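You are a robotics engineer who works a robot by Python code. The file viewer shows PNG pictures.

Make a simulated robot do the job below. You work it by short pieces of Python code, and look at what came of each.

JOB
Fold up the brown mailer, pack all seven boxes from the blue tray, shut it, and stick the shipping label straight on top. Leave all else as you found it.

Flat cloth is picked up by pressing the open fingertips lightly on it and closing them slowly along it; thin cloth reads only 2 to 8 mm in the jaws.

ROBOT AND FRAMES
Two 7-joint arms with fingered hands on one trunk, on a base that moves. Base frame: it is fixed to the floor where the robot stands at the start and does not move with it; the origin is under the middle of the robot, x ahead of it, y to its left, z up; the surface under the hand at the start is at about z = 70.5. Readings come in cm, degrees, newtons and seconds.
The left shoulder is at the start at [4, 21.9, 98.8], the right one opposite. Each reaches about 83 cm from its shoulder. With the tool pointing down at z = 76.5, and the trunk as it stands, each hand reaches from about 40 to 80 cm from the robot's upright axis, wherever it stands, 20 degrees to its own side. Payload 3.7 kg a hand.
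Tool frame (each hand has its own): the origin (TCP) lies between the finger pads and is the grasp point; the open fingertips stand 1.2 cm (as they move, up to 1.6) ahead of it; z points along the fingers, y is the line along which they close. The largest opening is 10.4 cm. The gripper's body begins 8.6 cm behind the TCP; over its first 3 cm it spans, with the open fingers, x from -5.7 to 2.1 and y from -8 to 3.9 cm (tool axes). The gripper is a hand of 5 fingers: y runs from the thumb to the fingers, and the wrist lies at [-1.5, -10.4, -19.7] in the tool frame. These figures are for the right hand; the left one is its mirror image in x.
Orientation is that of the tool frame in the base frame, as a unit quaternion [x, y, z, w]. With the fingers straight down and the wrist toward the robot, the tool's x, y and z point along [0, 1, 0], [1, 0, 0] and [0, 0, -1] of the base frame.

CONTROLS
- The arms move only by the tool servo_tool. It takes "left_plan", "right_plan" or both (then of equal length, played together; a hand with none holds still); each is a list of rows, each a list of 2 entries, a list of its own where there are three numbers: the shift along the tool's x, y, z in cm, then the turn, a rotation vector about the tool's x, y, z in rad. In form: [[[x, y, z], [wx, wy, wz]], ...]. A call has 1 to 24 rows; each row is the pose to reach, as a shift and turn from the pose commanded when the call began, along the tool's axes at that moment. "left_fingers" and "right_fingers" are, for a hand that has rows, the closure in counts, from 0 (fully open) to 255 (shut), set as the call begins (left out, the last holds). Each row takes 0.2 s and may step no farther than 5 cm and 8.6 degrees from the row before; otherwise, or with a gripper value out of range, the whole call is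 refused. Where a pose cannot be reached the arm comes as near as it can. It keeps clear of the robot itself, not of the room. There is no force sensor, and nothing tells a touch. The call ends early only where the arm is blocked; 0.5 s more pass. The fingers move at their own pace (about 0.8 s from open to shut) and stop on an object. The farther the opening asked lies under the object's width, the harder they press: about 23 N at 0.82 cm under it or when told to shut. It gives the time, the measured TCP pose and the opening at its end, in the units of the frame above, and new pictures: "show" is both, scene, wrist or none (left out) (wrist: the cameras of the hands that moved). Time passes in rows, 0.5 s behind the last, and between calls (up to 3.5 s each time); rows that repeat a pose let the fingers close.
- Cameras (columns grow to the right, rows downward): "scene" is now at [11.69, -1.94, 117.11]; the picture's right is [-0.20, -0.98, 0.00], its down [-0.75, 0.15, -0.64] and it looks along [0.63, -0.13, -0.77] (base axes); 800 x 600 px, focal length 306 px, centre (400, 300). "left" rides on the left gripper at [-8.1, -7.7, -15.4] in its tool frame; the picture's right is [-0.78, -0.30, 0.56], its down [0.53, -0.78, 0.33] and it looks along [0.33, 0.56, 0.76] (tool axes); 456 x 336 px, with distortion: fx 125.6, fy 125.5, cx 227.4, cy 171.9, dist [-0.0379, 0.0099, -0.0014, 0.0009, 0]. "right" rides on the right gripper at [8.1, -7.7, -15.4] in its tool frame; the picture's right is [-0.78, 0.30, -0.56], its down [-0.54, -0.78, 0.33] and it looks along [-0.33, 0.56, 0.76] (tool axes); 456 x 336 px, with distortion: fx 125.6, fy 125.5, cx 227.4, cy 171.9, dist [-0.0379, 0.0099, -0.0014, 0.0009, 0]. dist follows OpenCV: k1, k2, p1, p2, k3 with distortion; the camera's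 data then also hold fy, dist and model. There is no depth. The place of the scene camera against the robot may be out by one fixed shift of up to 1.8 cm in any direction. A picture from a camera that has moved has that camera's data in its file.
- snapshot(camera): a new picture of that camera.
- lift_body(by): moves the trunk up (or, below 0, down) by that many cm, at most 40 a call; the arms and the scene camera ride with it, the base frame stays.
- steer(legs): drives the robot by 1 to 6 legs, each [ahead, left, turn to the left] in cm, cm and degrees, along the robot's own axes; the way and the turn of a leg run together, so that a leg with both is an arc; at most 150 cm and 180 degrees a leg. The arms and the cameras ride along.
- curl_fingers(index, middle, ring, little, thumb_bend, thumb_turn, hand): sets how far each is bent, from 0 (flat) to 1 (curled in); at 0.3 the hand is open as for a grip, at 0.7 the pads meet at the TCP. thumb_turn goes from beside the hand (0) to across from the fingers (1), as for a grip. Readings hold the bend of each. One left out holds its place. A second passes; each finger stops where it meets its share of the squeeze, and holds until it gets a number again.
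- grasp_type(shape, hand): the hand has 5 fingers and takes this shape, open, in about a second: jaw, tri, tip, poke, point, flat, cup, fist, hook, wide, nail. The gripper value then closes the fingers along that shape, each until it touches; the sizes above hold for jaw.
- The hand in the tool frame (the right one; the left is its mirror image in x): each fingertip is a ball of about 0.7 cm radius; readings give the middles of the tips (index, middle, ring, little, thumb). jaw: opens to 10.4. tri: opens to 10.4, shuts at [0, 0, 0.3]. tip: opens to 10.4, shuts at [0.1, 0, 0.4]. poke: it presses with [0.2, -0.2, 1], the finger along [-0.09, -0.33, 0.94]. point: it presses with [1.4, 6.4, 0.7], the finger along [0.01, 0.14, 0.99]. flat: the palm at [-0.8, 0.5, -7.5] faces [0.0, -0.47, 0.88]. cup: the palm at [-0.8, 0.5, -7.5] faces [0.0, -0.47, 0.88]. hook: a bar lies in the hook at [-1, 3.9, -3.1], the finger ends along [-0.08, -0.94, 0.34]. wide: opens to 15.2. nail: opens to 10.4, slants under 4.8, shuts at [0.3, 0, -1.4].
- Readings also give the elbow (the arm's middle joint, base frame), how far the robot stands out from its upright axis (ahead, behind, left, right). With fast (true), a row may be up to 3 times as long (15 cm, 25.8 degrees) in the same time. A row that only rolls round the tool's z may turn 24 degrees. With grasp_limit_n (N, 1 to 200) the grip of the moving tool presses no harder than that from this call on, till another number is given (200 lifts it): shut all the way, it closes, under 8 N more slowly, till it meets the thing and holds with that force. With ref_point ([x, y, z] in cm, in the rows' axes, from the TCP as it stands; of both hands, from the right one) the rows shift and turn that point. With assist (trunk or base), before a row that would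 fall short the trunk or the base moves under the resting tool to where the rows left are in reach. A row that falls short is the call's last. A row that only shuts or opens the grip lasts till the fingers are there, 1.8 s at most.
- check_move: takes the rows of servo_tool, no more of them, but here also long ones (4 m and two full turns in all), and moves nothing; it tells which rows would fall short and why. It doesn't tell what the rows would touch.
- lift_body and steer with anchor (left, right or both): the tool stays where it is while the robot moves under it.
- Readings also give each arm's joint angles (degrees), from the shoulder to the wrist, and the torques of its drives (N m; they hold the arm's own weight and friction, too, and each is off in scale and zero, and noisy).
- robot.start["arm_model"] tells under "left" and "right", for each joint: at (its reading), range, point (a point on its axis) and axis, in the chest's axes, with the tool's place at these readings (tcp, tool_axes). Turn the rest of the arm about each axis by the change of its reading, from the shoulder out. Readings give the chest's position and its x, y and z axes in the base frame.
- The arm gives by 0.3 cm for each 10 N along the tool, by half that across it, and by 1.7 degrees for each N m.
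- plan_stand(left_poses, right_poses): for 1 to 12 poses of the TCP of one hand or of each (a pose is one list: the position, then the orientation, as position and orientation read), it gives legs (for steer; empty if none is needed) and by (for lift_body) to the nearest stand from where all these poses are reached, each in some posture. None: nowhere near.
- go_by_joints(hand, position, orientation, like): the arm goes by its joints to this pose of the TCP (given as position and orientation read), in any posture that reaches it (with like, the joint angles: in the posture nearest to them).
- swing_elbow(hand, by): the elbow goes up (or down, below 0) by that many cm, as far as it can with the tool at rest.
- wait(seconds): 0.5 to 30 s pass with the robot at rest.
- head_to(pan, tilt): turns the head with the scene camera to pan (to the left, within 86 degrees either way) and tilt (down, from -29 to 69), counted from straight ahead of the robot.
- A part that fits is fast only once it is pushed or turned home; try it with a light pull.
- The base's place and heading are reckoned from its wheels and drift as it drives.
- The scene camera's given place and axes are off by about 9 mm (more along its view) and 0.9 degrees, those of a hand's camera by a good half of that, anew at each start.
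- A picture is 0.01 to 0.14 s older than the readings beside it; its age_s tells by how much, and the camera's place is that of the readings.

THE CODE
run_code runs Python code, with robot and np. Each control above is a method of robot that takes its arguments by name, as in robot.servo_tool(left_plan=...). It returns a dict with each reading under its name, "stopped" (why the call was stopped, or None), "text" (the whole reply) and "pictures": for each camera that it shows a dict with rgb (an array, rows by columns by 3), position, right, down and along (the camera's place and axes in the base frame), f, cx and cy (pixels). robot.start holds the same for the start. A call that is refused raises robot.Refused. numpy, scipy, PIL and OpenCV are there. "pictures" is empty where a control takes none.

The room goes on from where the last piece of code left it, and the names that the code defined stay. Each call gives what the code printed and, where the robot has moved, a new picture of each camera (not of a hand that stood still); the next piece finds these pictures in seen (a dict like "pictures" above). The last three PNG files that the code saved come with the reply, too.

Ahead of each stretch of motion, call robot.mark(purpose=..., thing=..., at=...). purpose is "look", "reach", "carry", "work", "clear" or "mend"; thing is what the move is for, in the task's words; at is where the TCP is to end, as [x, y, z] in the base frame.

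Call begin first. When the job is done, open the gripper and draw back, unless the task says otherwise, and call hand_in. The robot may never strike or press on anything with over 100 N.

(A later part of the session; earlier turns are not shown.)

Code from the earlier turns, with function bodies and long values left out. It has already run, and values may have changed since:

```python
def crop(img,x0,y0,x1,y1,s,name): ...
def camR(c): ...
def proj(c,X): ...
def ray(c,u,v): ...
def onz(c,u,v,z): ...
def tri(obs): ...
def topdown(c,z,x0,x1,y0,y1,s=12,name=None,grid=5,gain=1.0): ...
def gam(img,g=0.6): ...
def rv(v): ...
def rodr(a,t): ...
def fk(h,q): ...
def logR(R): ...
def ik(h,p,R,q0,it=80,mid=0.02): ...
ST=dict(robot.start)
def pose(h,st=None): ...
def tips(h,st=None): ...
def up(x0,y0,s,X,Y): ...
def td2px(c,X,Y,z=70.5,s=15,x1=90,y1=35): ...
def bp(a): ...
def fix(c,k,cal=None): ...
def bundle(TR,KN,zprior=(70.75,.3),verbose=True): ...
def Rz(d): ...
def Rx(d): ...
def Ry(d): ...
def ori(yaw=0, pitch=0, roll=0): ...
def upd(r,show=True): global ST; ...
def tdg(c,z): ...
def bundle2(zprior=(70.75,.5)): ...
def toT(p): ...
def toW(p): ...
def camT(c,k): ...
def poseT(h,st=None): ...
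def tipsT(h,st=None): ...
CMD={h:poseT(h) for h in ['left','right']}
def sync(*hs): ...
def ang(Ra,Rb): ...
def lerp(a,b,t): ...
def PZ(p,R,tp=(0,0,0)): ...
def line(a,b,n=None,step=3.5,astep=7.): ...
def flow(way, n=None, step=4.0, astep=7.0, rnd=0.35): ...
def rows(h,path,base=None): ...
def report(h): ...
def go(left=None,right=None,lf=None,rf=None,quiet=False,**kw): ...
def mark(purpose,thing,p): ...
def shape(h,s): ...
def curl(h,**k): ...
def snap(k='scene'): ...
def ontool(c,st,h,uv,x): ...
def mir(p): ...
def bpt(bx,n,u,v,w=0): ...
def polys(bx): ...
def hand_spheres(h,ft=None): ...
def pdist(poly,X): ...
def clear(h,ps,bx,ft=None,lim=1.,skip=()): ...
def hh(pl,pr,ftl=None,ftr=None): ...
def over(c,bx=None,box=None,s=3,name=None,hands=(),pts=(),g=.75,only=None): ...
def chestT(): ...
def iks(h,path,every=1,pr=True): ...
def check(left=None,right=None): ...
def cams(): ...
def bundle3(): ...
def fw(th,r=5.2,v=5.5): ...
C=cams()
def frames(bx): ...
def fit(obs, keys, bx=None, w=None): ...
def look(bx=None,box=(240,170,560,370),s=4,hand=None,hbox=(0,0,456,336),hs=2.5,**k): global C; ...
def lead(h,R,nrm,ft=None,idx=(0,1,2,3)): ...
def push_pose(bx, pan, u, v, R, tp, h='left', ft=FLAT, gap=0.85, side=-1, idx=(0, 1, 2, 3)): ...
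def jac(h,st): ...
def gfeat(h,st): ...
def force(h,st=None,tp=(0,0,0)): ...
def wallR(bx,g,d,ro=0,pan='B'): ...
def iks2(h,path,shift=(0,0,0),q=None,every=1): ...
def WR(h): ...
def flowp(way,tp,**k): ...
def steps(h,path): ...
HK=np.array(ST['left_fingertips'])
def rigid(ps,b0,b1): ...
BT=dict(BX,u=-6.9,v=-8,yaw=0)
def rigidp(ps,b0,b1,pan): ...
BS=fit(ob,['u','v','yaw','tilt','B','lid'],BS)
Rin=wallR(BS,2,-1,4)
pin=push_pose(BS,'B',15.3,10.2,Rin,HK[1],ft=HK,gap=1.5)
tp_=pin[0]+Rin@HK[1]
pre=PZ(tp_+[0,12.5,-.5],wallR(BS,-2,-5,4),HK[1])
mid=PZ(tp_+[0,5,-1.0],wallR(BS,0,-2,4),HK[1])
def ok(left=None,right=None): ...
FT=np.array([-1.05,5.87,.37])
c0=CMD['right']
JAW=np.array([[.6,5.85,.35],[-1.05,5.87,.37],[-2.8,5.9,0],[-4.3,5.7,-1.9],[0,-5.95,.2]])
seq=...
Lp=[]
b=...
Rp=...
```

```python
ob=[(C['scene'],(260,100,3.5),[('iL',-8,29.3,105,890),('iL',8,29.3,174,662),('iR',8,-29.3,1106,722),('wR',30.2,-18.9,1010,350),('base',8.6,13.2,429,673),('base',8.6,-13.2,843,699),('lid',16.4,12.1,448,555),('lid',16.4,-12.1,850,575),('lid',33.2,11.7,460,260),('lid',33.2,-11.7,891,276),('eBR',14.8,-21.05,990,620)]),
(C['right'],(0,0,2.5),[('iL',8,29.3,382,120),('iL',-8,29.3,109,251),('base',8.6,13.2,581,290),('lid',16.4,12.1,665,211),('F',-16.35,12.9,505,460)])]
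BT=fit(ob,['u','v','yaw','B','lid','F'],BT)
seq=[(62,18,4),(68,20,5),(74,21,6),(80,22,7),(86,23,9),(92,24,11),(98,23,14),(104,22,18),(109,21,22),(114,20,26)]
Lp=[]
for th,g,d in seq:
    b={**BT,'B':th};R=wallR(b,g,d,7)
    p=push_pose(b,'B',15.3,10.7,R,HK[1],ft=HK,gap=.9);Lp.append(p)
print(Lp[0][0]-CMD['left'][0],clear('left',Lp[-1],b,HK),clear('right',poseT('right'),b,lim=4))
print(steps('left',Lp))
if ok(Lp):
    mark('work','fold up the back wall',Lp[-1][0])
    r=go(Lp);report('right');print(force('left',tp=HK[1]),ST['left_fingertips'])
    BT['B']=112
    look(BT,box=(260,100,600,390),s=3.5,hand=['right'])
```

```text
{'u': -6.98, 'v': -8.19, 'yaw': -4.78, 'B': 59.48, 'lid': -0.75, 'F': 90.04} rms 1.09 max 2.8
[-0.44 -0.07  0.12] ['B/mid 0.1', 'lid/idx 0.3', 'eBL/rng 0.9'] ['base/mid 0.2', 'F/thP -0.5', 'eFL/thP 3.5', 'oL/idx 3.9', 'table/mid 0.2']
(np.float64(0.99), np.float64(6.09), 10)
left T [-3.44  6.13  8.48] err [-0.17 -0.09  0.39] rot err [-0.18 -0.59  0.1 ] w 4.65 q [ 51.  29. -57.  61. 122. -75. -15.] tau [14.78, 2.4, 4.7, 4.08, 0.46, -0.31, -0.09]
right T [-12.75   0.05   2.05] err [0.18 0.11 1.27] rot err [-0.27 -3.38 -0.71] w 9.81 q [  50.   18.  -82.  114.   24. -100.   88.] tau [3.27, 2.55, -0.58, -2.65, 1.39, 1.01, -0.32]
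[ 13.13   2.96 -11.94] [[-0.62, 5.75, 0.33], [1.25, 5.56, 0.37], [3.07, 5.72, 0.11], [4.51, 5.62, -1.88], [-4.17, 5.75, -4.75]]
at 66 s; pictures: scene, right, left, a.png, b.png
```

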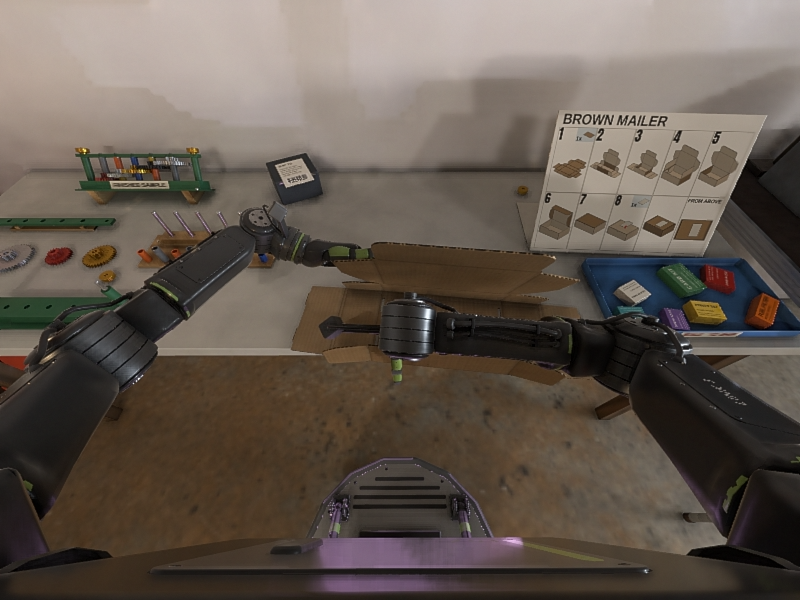

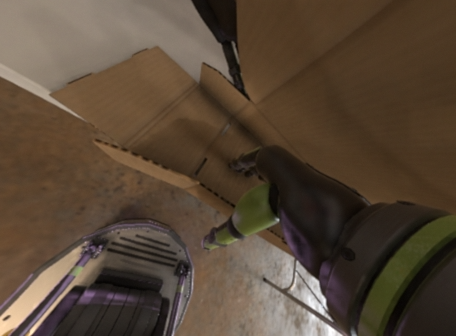

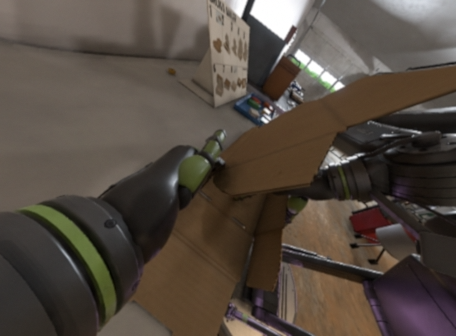

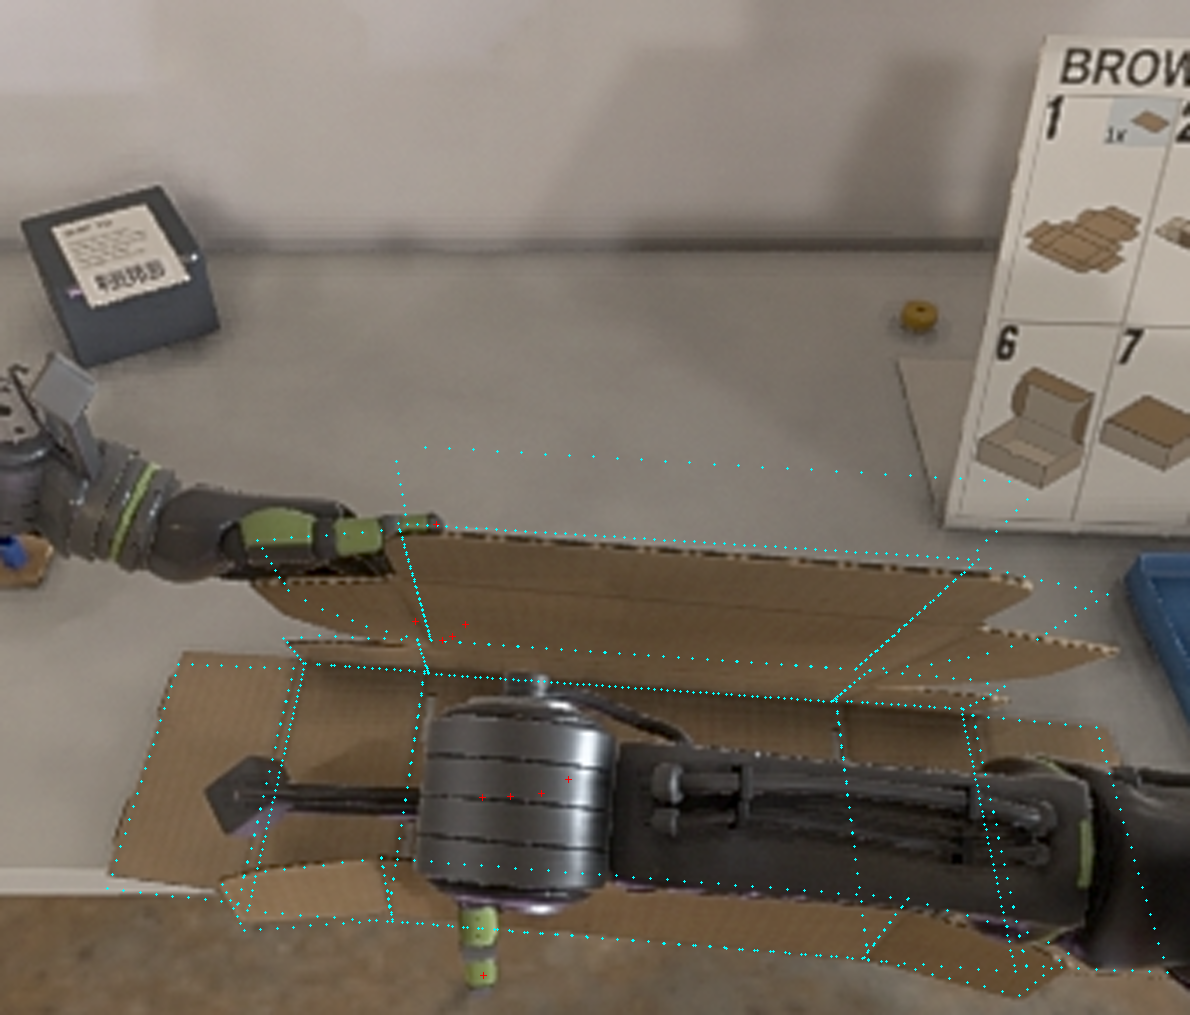

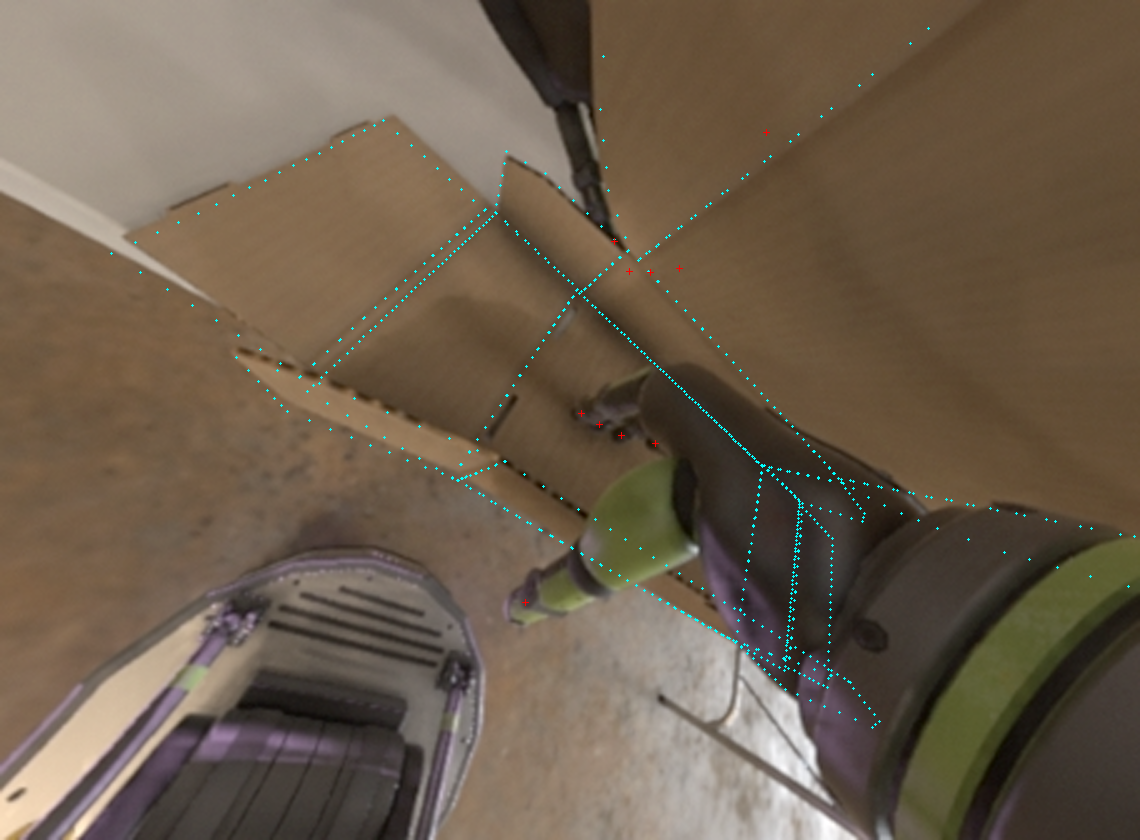

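```python
BT.update(u=-6.7,v=-8.2,yaw=-5.2)
seq=[(117,19,29),(121,17,32),(126,15,36),(131,13,41),(136,11,46),(141,9,51),(146,7,55),(151,5,58),(155,5,60)]
Lp=[]
for th,g,d in seq:
    b={**BT,'B':th};R=wallR(b,g,d,7)
    p=push_pose(b,'B',15.2,10.7,R,HK[1],ft=HK,gap=.9);Lp.append(p)
Rp=line(CMD['right'],PZ([-7.4,-1.3,-.25],ori(-2,1),FT),4)
b['lid']=-16;b['B']=149
print(Lp[0][0]-CMD['left'][0],clear('left',Lp[-1],b,HK),clear('right',Rp[-1],b,lim=2),hh(Lp[-1],Rp[-1]))
print(steps('left',Lp))
if ok(Lp,Rp):
    mark('work','crease the back wall',Lp[-1][0])
    r=go(Lp,Rp);print(force('left',tp=HK[1]),force('right',tp=FT),ST['left_fingertips'],tipsT('left'))
    BT['B']=148;BT['lid']=-12
    look(BT,box=(260,200,600,490),s=3.5,hand=['right','left'])
```

```text
[ 0.27  0.18 -0.32] ['B/mid -0.6', 'lid/idx -0.7', 'wL/idx 0.8'] ['base/idx -0.8', 'F/thP -0.7', 'lid/wrist 0.6', 'tuck/wrist -1.3', 'table/mid -1.0'] (np.float64(2.6), 'idx', 'idxP')
(np.float64(0.6), np.float64(6.73), 9)
left T [-3.6   7.84  5.46] err [ 0.58 -0.1   0.93] rot err [-2.08 -0.81  1.5 ] w 4.42 q [ 59.  26. -64.  64. 106. -81. -45.] tau [6.13, 0.57, -1.11, 3.92, -1.23, -2.2, -0.28]
right T [-12.99  -0.09   0.86] err [ 0.25 -0.04  0.84] rot err [ 0.35 -2.04 -0.  ] w 9.73 q [ 47.  19. -89. 117.   8. -99.  92.] tau [5.24, 2.0, 0.66, 1.04, 1.69, -0.61, -0.19]
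[  2.53  -3.   -18.48] [ -1.57  -3.19 -15.33] [[-0.87, 5.81, 0.33], [1.31, 5.55, 0.48], [2.79, 5.83, 0.13], [4.39, 5.64, -1.87], [-4.17, 5.75, -4.75]] [[-3.68  1.96  5.67]
 [-1.87  2.47  4.53]
 [-0.37  2.4   4.16]
 [ 1.92  2.94  5.19]
 [-4.29  2.05 11.7 ]]
at 69 s; pictures: scene, right, left, a.png, b.png, c.png
```

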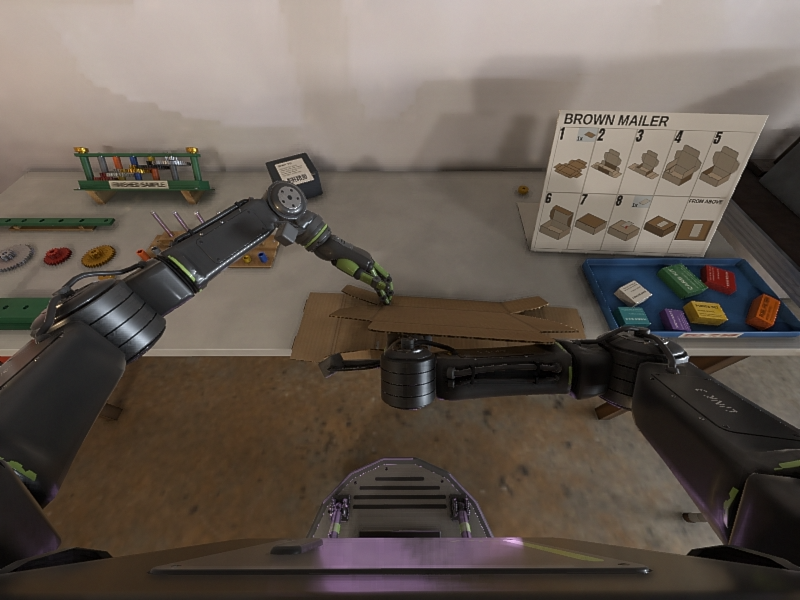

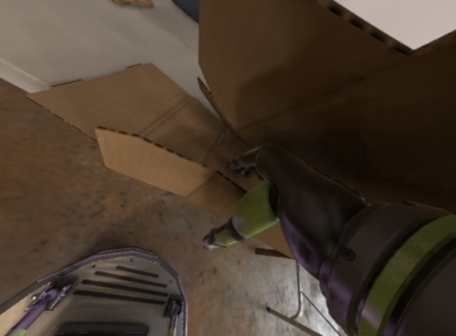

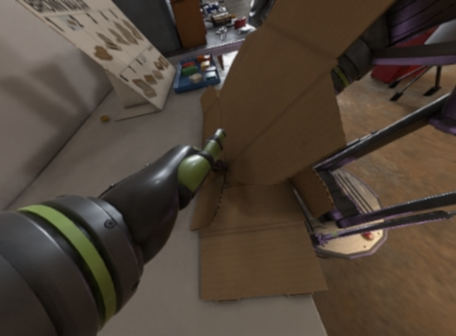

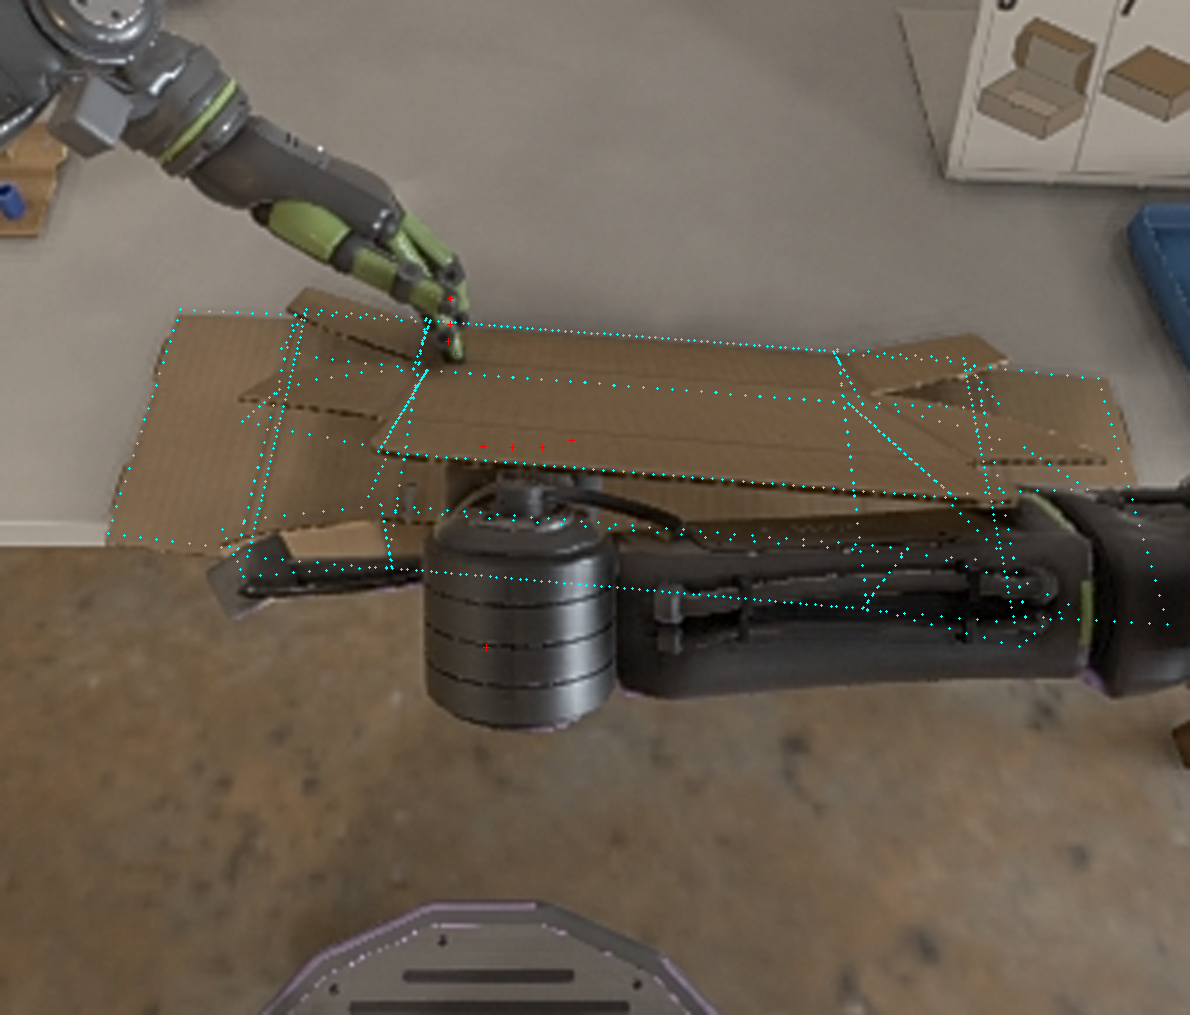

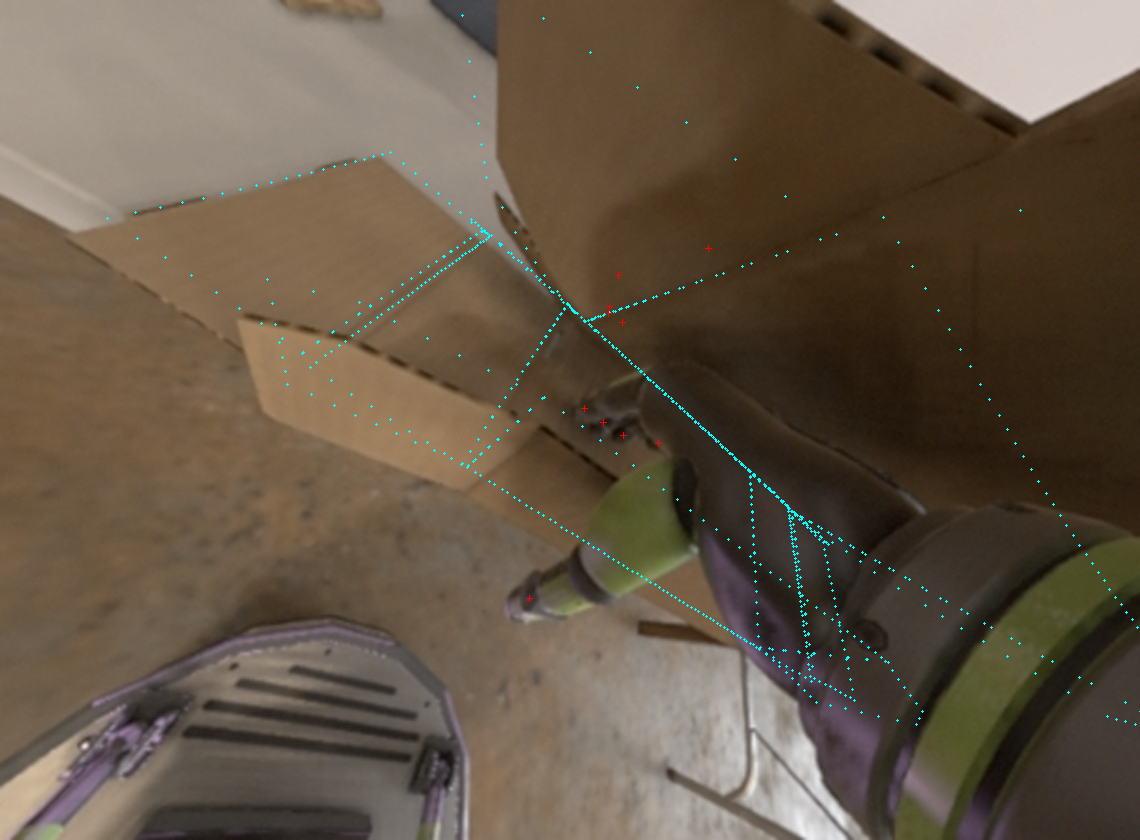

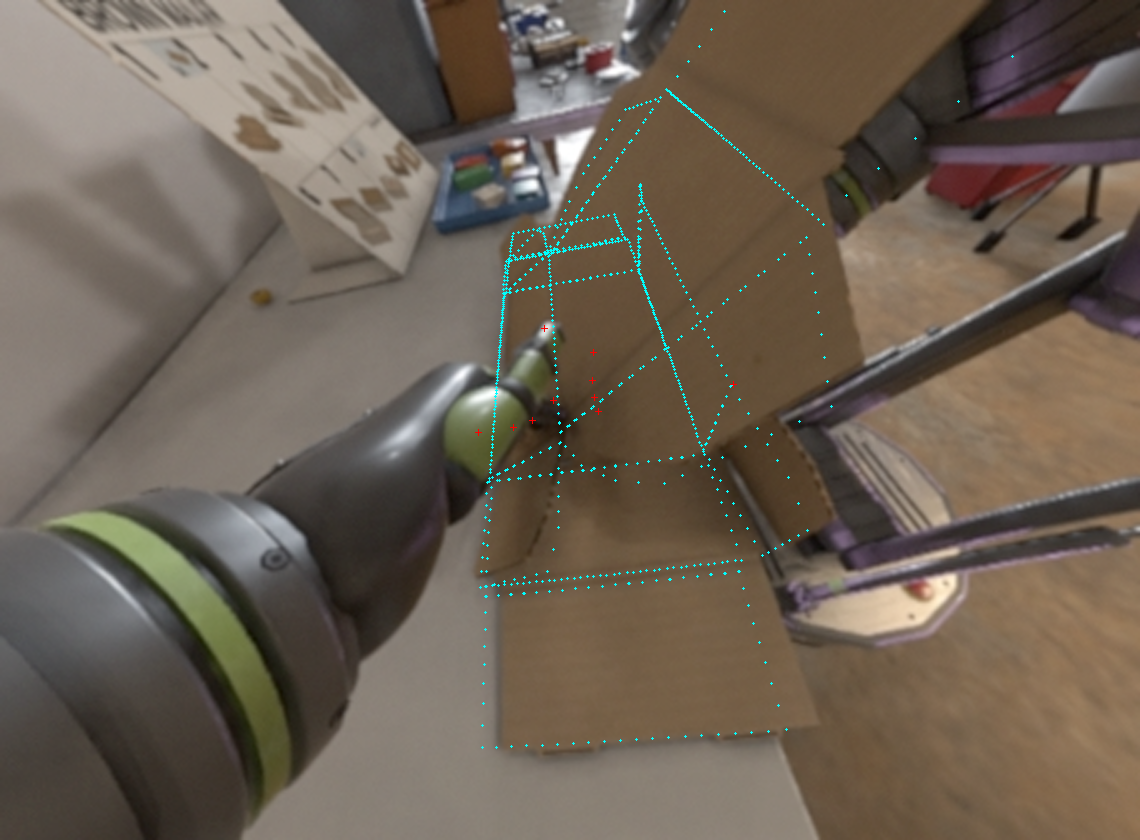

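```python
c0=CMD['left'];d=np.array([-.6,0,-.8])
Lp=[(c0[0]+d*s,c0[1]) for s in (.35,.65,.9,.9,.9,.9,.9,.9,.9,.9)]
r=go(Lp);print(force('left',tp=HK[1]),tipsT('left'))
look(None,box=(260,200,600,490),s=3.5,hand=['left'])
```

```text
left T [-4.22  8.02  4.77] err [0.5  0.07 0.96] rot err [-1.94 -1.04  1.59] w 4.2 q [ 58.  27. -64.  66. 106. -80. -45.] tau [4.8, -0.96, -1.84, 3.94, -1.16, -1.86, -0.1]
[  2.72  -6.51 -21.31] [[-4.13  1.33  5.37]
 [-2.5   2.25  4.1 ]
 [-0.95  2.43  3.45]
 [ 1.3   3.12  4.51]
 [-4.93  2.2  10.99]]
at 74 s; pictures: scene, right, left, a.png, b.png
```

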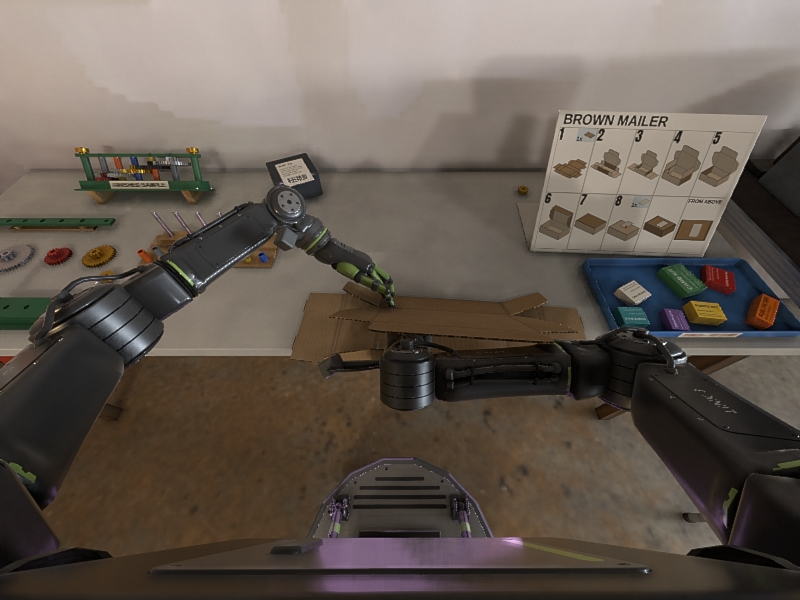

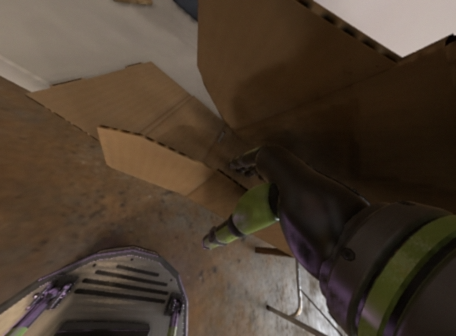

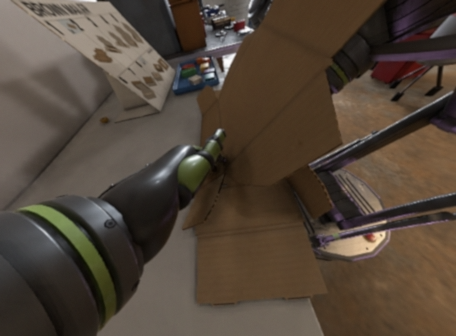

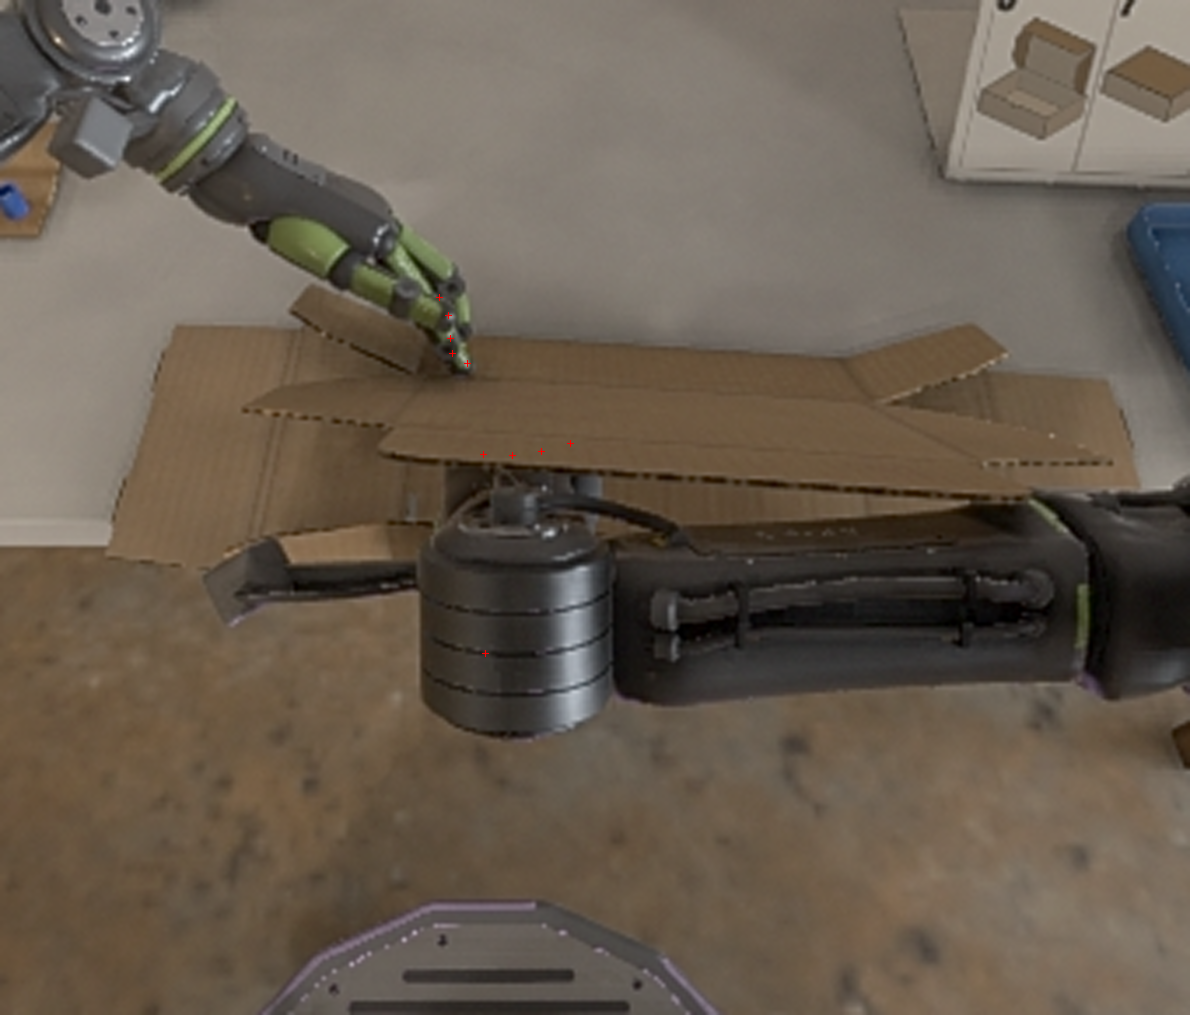

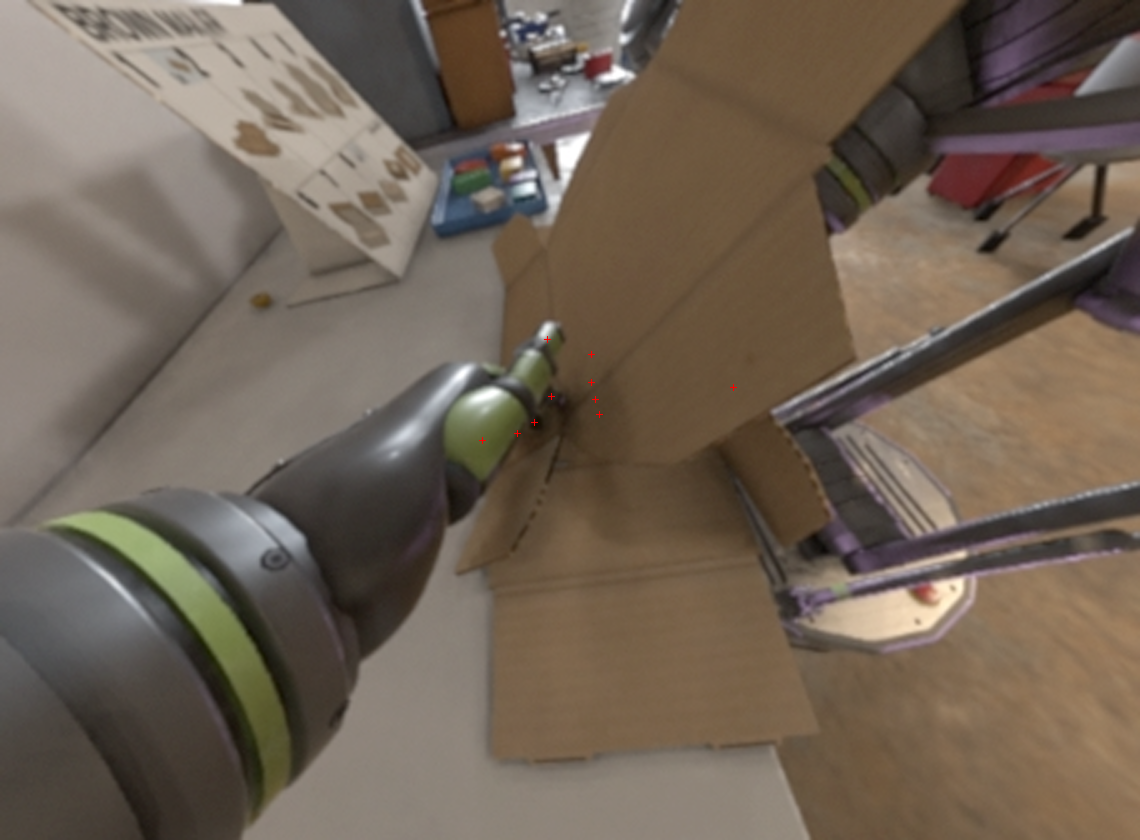

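```python
BT.update(u=-7.4,v=-8.3,yaw=-4.5,lid=0)
seq=[(150,6,56),(140,9,50),(130,13,43),(118,17,35),(106,20,27),(94,22,21),(82,24,16),(72,25,13)]
Lp=[]
for th,g,d in seq:
    b={**BT,'B':th};R=wallR(b,g,d,7)
    Lp.append(push_pose(b,'B',15.0,10.8,R,HK[1],ft=HK,gap=1.0))
Re=wallR({**BT,'B':92},24,24,0)
t0=Lp[-1][0]+Lp[-1][1]@HK[1]
end=PZ(bpt(BT,'base',13.4,18.6,4.6),Re,HK[1])
Lp+=line(Lp[-1],end,4)
Lp=[x for a,b_ in zip([CMD['left']]+Lp,Lp) for x in line(a,b_,step=4,astep=8.3)]
print(steps('left',Lp),clear('left',end,{**BT,'B':78,'lid':-5,'eBL':-12},HK,lim=2))
if ok(Lp):
    mark('reach','left back ear',end[0])
    r=go(Lp);report('right')
    BT.update(B=78,eBL=-10,eBR=-10,F=95)
    look(BT,box=(260,60,620,390),s=3.2,hand=['right'])
```

```text
(np.float64(2.33), np.float64(6.6), 19) ['eBL/idx 1.5', 'table/lit 1.4']
{'left hand would fall short': 'row 16, 17, 18, 19 (row 16: the arm is stretched; short by 0.5 cm and 1.0 degrees; the last pose is in reach with the trunk moved by -15.0 cm; with assist the robot looks for a place from which the rows are in reach)'}
at 74 s; pictures: scene
```

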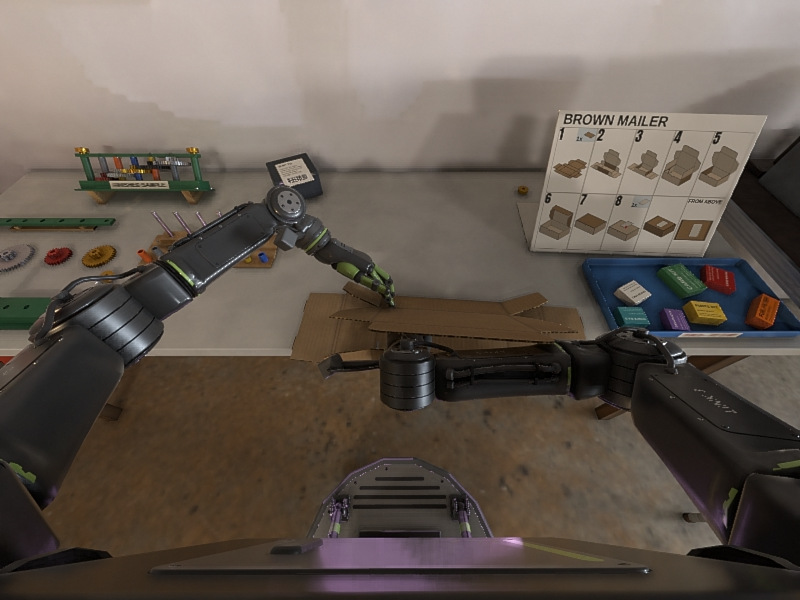

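```python
seq=[(150,6,56),(140,9,48),(130,13,40),(118,17,31),(106,20,22),(94,22,14),(82,24,9),(72,25,6)]
Lp=[]
for th,g,d in seq:
    b={**BT,'B':th,'eBL':0};R=wallR(b,g,d,7)
    Lp.append(push_pose(b,'B',15.0,10.8,R,HK[1],ft=HK,gap=1.0))
Re=wallR({**BT,'B':88},26,6,0)
end=PZ(bpt(BT,'base',13.0,18.8,4.7),Re,HK[1])
Lp+=line(Lp[-1],end,4)
Lp=flowp([CMD['left']]+Lp,HK[1],step=2.5,astep=7.5,rnd=.5)
print(steps('left',Lp),clear('left',end,{**BT,'B':78,'lid':-5,'eBL':-12},HK,lim=2))
if ok(Lp):
    mark('reach','left back ear',end[0])
    r=go(Lp);report('right')
    BT.update(B=78,eBL=-10,eBR=-10,F=95)
    look(BT,box=(260,60,620,390),s=3.2,hand=['right'])
```

```text
(np.float64(2.63), np.float64(7.47), 16) ['eBL/idx 1.1', 'table/lit 1.7']
left T [ 2.42 12.68  7.37] err [-0.13  0.24  0.09] rot err [ 0.16 -0.02  0.31] w 4.55 q [ 54.  30. -57.  46. 125. -75.  -7.] tau [17.9, 1.9, 5.54, 4.06, 1.04, 0.0, -0.06]
right T [-12.98   0.1    0.9 ] err [0.25 0.14 0.88] rot err [ 0.11 -2.1  -0.33] w 9.73 q [  47.   19.  -89.  117.    8. -100.   93.] tau [5.08, 2.07, 1.32, 0.6, 1.61, 0.1, -0.26]
at 79 s; pictures: scene, right, left, a.png, b.png
```

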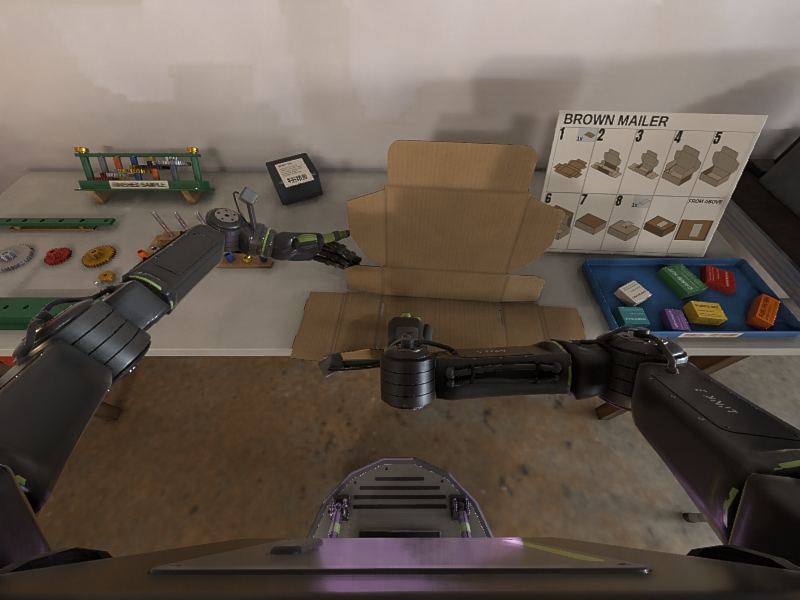

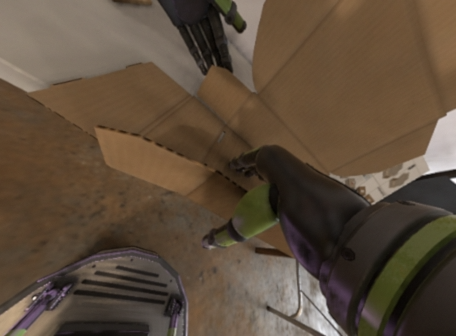

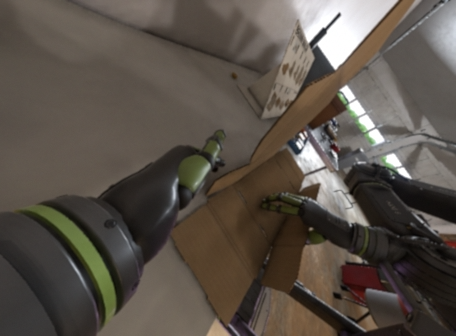

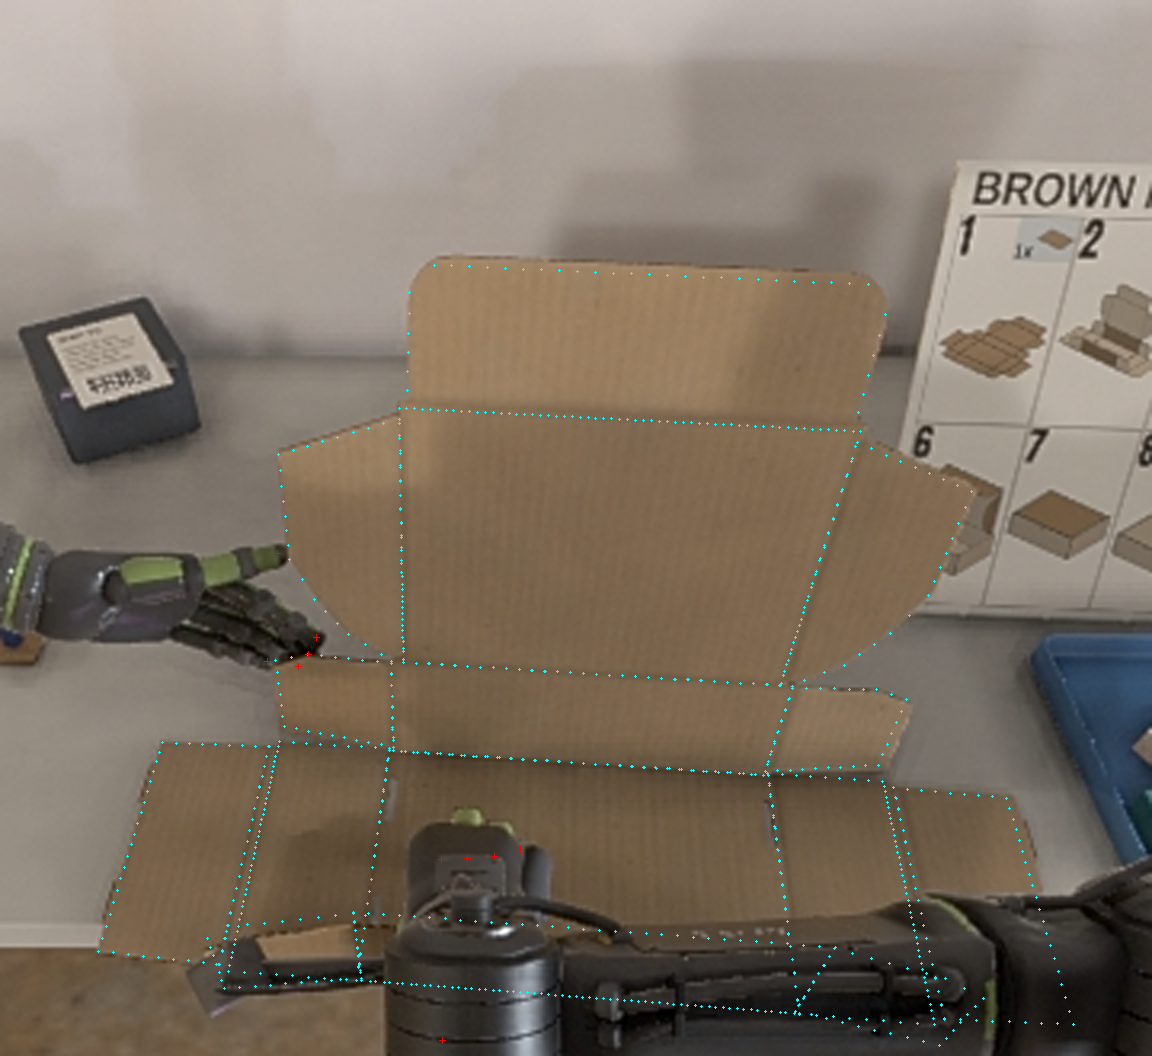

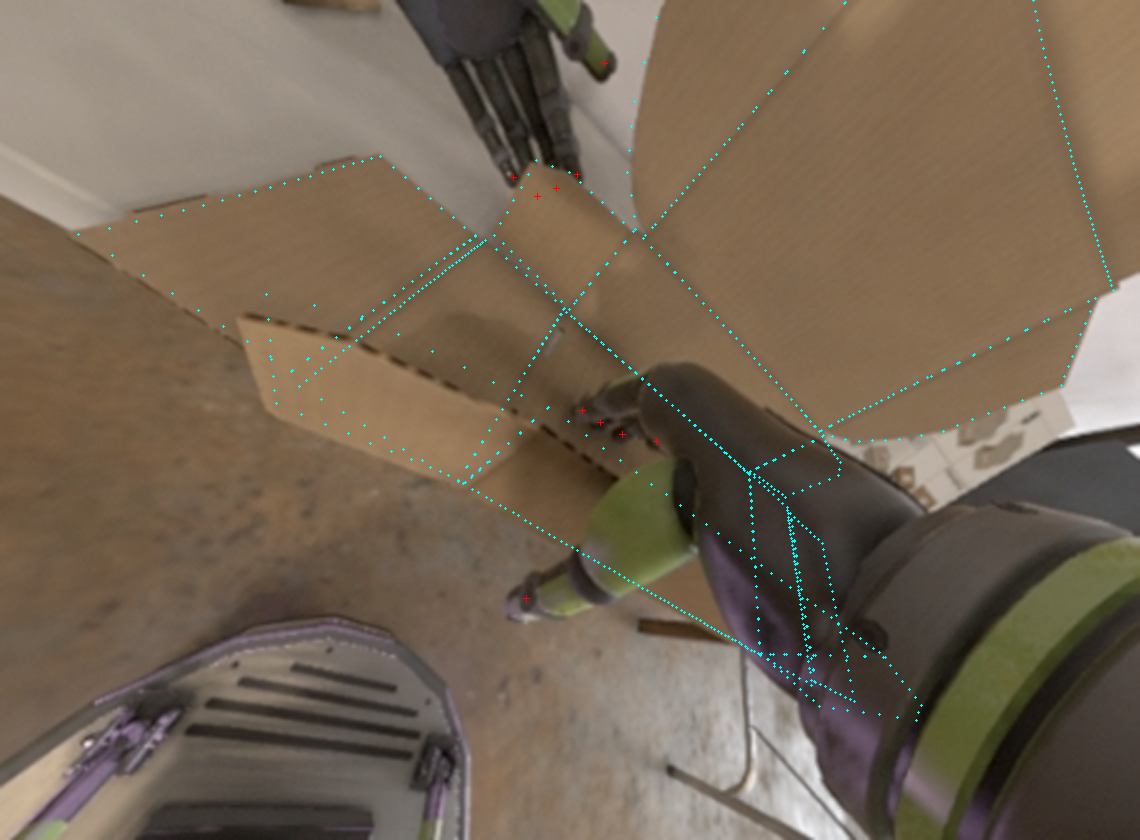

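```python
BT.update(F=88)
c0=CMD['right'];f0=c0[0]+c0[1]@FT
f1=bpt(BT,'base',-.4,-4.4);f1[2]=-.45;Rh=ori(-4.5,-3)
Rp=[PZ(f0+[-.2,0,1.1],c0[1],FT)]+flow([PZ(f0+[-.2,0,1.1],c0[1],FT),PZ(f0+[-.8,-1,2.9],c0[1],FT),PZ(f1+[-.6,1,3.1],Rh,FT),PZ(f1+[-.1,0,1.4],Rh,FT)],n=7)+[PZ(f1+[0,0,.5],Rh,FT),PZ(f1,Rh,FT)]
seq=[(-8,0),(8,0),(24,2),(40,6),(56,11),(72,16),(88,21),(103,25),(117,28),(130,30),(140,31),(143,31)]
Lp=[]
for a,ps in seq:
    b={**BT,'B':82 if a>0 else 78,'eBL':a};R=Rz(ps)@Re
    Lp.append(push_pose(b,'eBL',12.5,18.9,R,HK[1],ft=HK,gap=.9,idx=(0,1,2)))
    print(a,Lp[-1][0]+R@HK[1],clear('left',Lp[-1],b,HK,lim=1.2),hh(Lp[-1],Rp[-1])[0])
print(steps('left',Lp),steps('right',Rp))
```

```text
-8 [5.31 9.45 3.34] ['eBL/idx 0.1', 'table/lit 0.4'] 22.4
8 [3.5  9.9  3.74] ['eBL/idx 0.1', 'table/lit 0.8'] 21.8
24 [1.93 9.92 3.96] ['eBL/idx 0.1', 'sL/lit 1.1', 'iL/lit 1.0', 'table/lit 1.0'] 21.1
40 [0.36 9.5  4.18] ['eBL/idx 0.1'] 20.1
56 [-1.06  8.66  4.37] ['eBL/idx 0.1'] 18.8
72 [-2.23  7.44  4.52] ['eBL/idx 0.1'] 17.3
88 [-3.02  5.92  4.61] ['eBL/idx 0.1'] 15.7
103 [-3.35  4.33  4.64] ['eBL/idx 0.1'] 14.1
117 [-3.28  2.81  4.61] ['eBL/idx 0.1'] 12.8
130 [-2.88  1.44  4.54] ['eBL/idx 0.1'] 11.7
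140 [-2.35  0.46  4.46] ['eBL/idx 0.1'] 11.1
143 [-2.16  0.19  4.43] ['eBL/idx 0.1'] 11.0
(np.float64(2.18), np.float64(5.0), 12) (np.float64(2.14), np.float64(1.1), 10)
at 79 s; pictures: none, as the robot has not moved
```

```python
Re2=wallR({**BT,'B':81},35,6,0)
Lp=[]
for a,ps in seq:
    b={**BT,'B':82 if a>0 else 78,'eBL':a};R=Rz(ps)@Re2
    Lp.append(push_pose(b,'eBL',12.7,18.9,R,HK[1],ft=HK,gap=.9,idx=(0,1,2)))
Lp=line(CMD['left'],Lp[0],2)+Lp[1:]
for p,(a,_) in zip(Lp[1:],seq): print(clear('left',p,{**BT,'B':80,'eBL':a},HK,lim=1.2),end=';')
print(steps('left',Lp))
if ok(Lp,Rp):
    mark('reach','base of the mailer',Rp[-1][0])
    r=go(right=Rp);print(force('right',tp=FT),tipsT('right'))
    c=snap();over(c,BT,(260,160,620,390),3.2,'c.png')
```

```text
['eBL/mid 0.2', 'table/lit 1.1'];['eBL/idx -0.1'];['eBL/idx -0.1'];['eBL/idx -0.0'];['eBL/idx -0.0'];['eBL/idx 0.0'];['eBL/idx 0.1'];['eBL/idx 0.1'];['eBL/idx 0.2'];['eBL/idx 0.2'];['eBL/idx 0.2'];['eBL/idx 0.3'];(np.float64(2.08), np.float64(5.7), 13)
right T [-13.71 -11.17   1.24] err [ 0.17 -0.02  1.01] rot err [ 0.02 -2.04 -0.27] w 9.53 q [ 46.  40. -85. 129.  13. -92.  90.] tau [3.18, 3.4, -0.04, -0.5, 1.2, 0.03, -0.22]
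[  4.66  -0.44 -20.07] [[ -7.9  -11.06   0.86]
 [ -8.11 -12.79   0.82]
 [ -8.   -14.45   1.16]
 [ -8.48 -15.96   3.05]
 [-19.64 -10.67   1.24]]
at 84 s; pictures: scene, right, c.png
```

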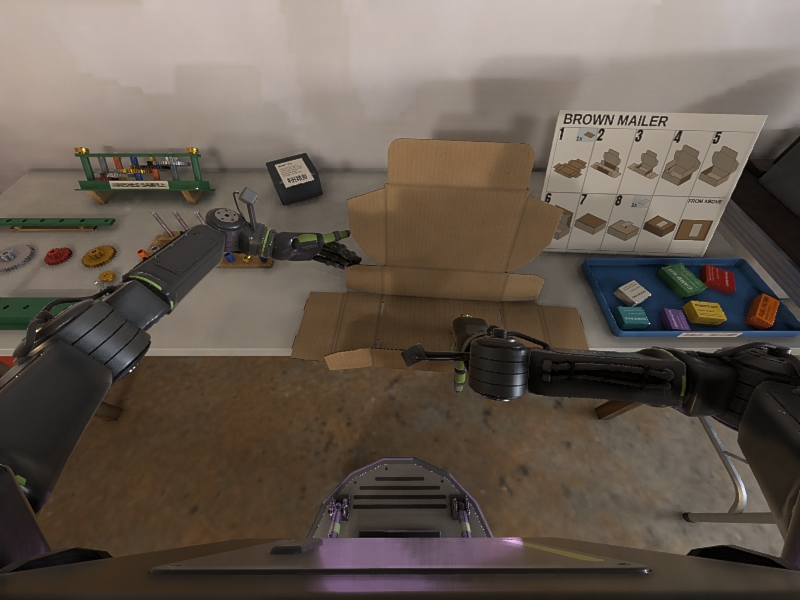

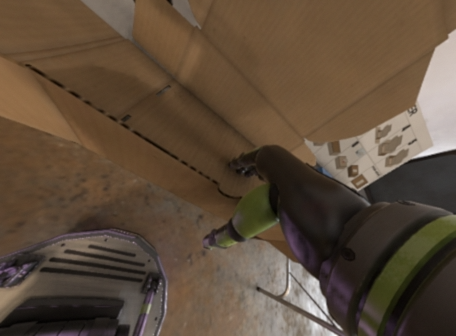

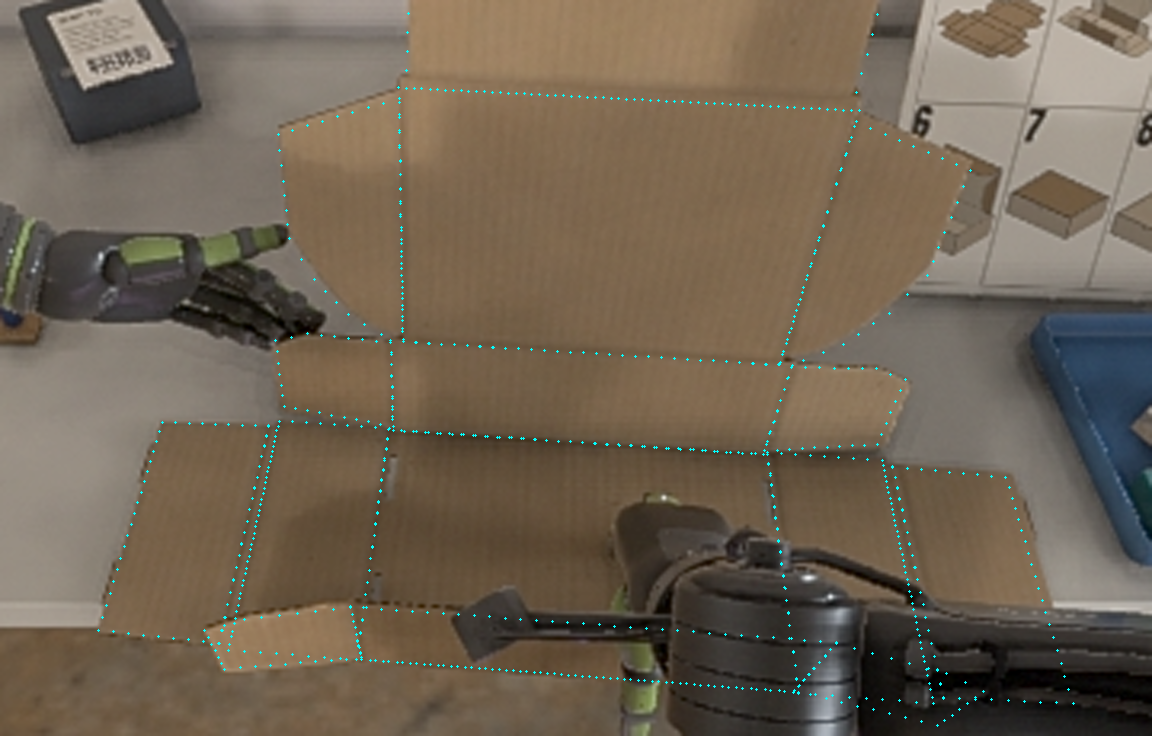

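```python
mark('work','fold in the left back ear',Lp[-1][0])
r=go(Lp);print(force('left',tp=HK[1]))
BT.update(B=80,eBL=140)
look(BT,box=(260,160,620,390),s=3.2,hand=['right'])
```

```text
left T [-7.25  0.71  8.22] err [-0.07  0.24 -0.03] rot err [-0.09  0.16  0.01] w 4.49 q [ 46.  46. -73. 109.  64. -30.  89.] tau [12.97, 2.21, 6.76, 4.99, 0.03, 0.95, -0.09]
[ 6.38 12.57 -9.57]
at 88 s; pictures: scene, right, left, a.png, b.png
```

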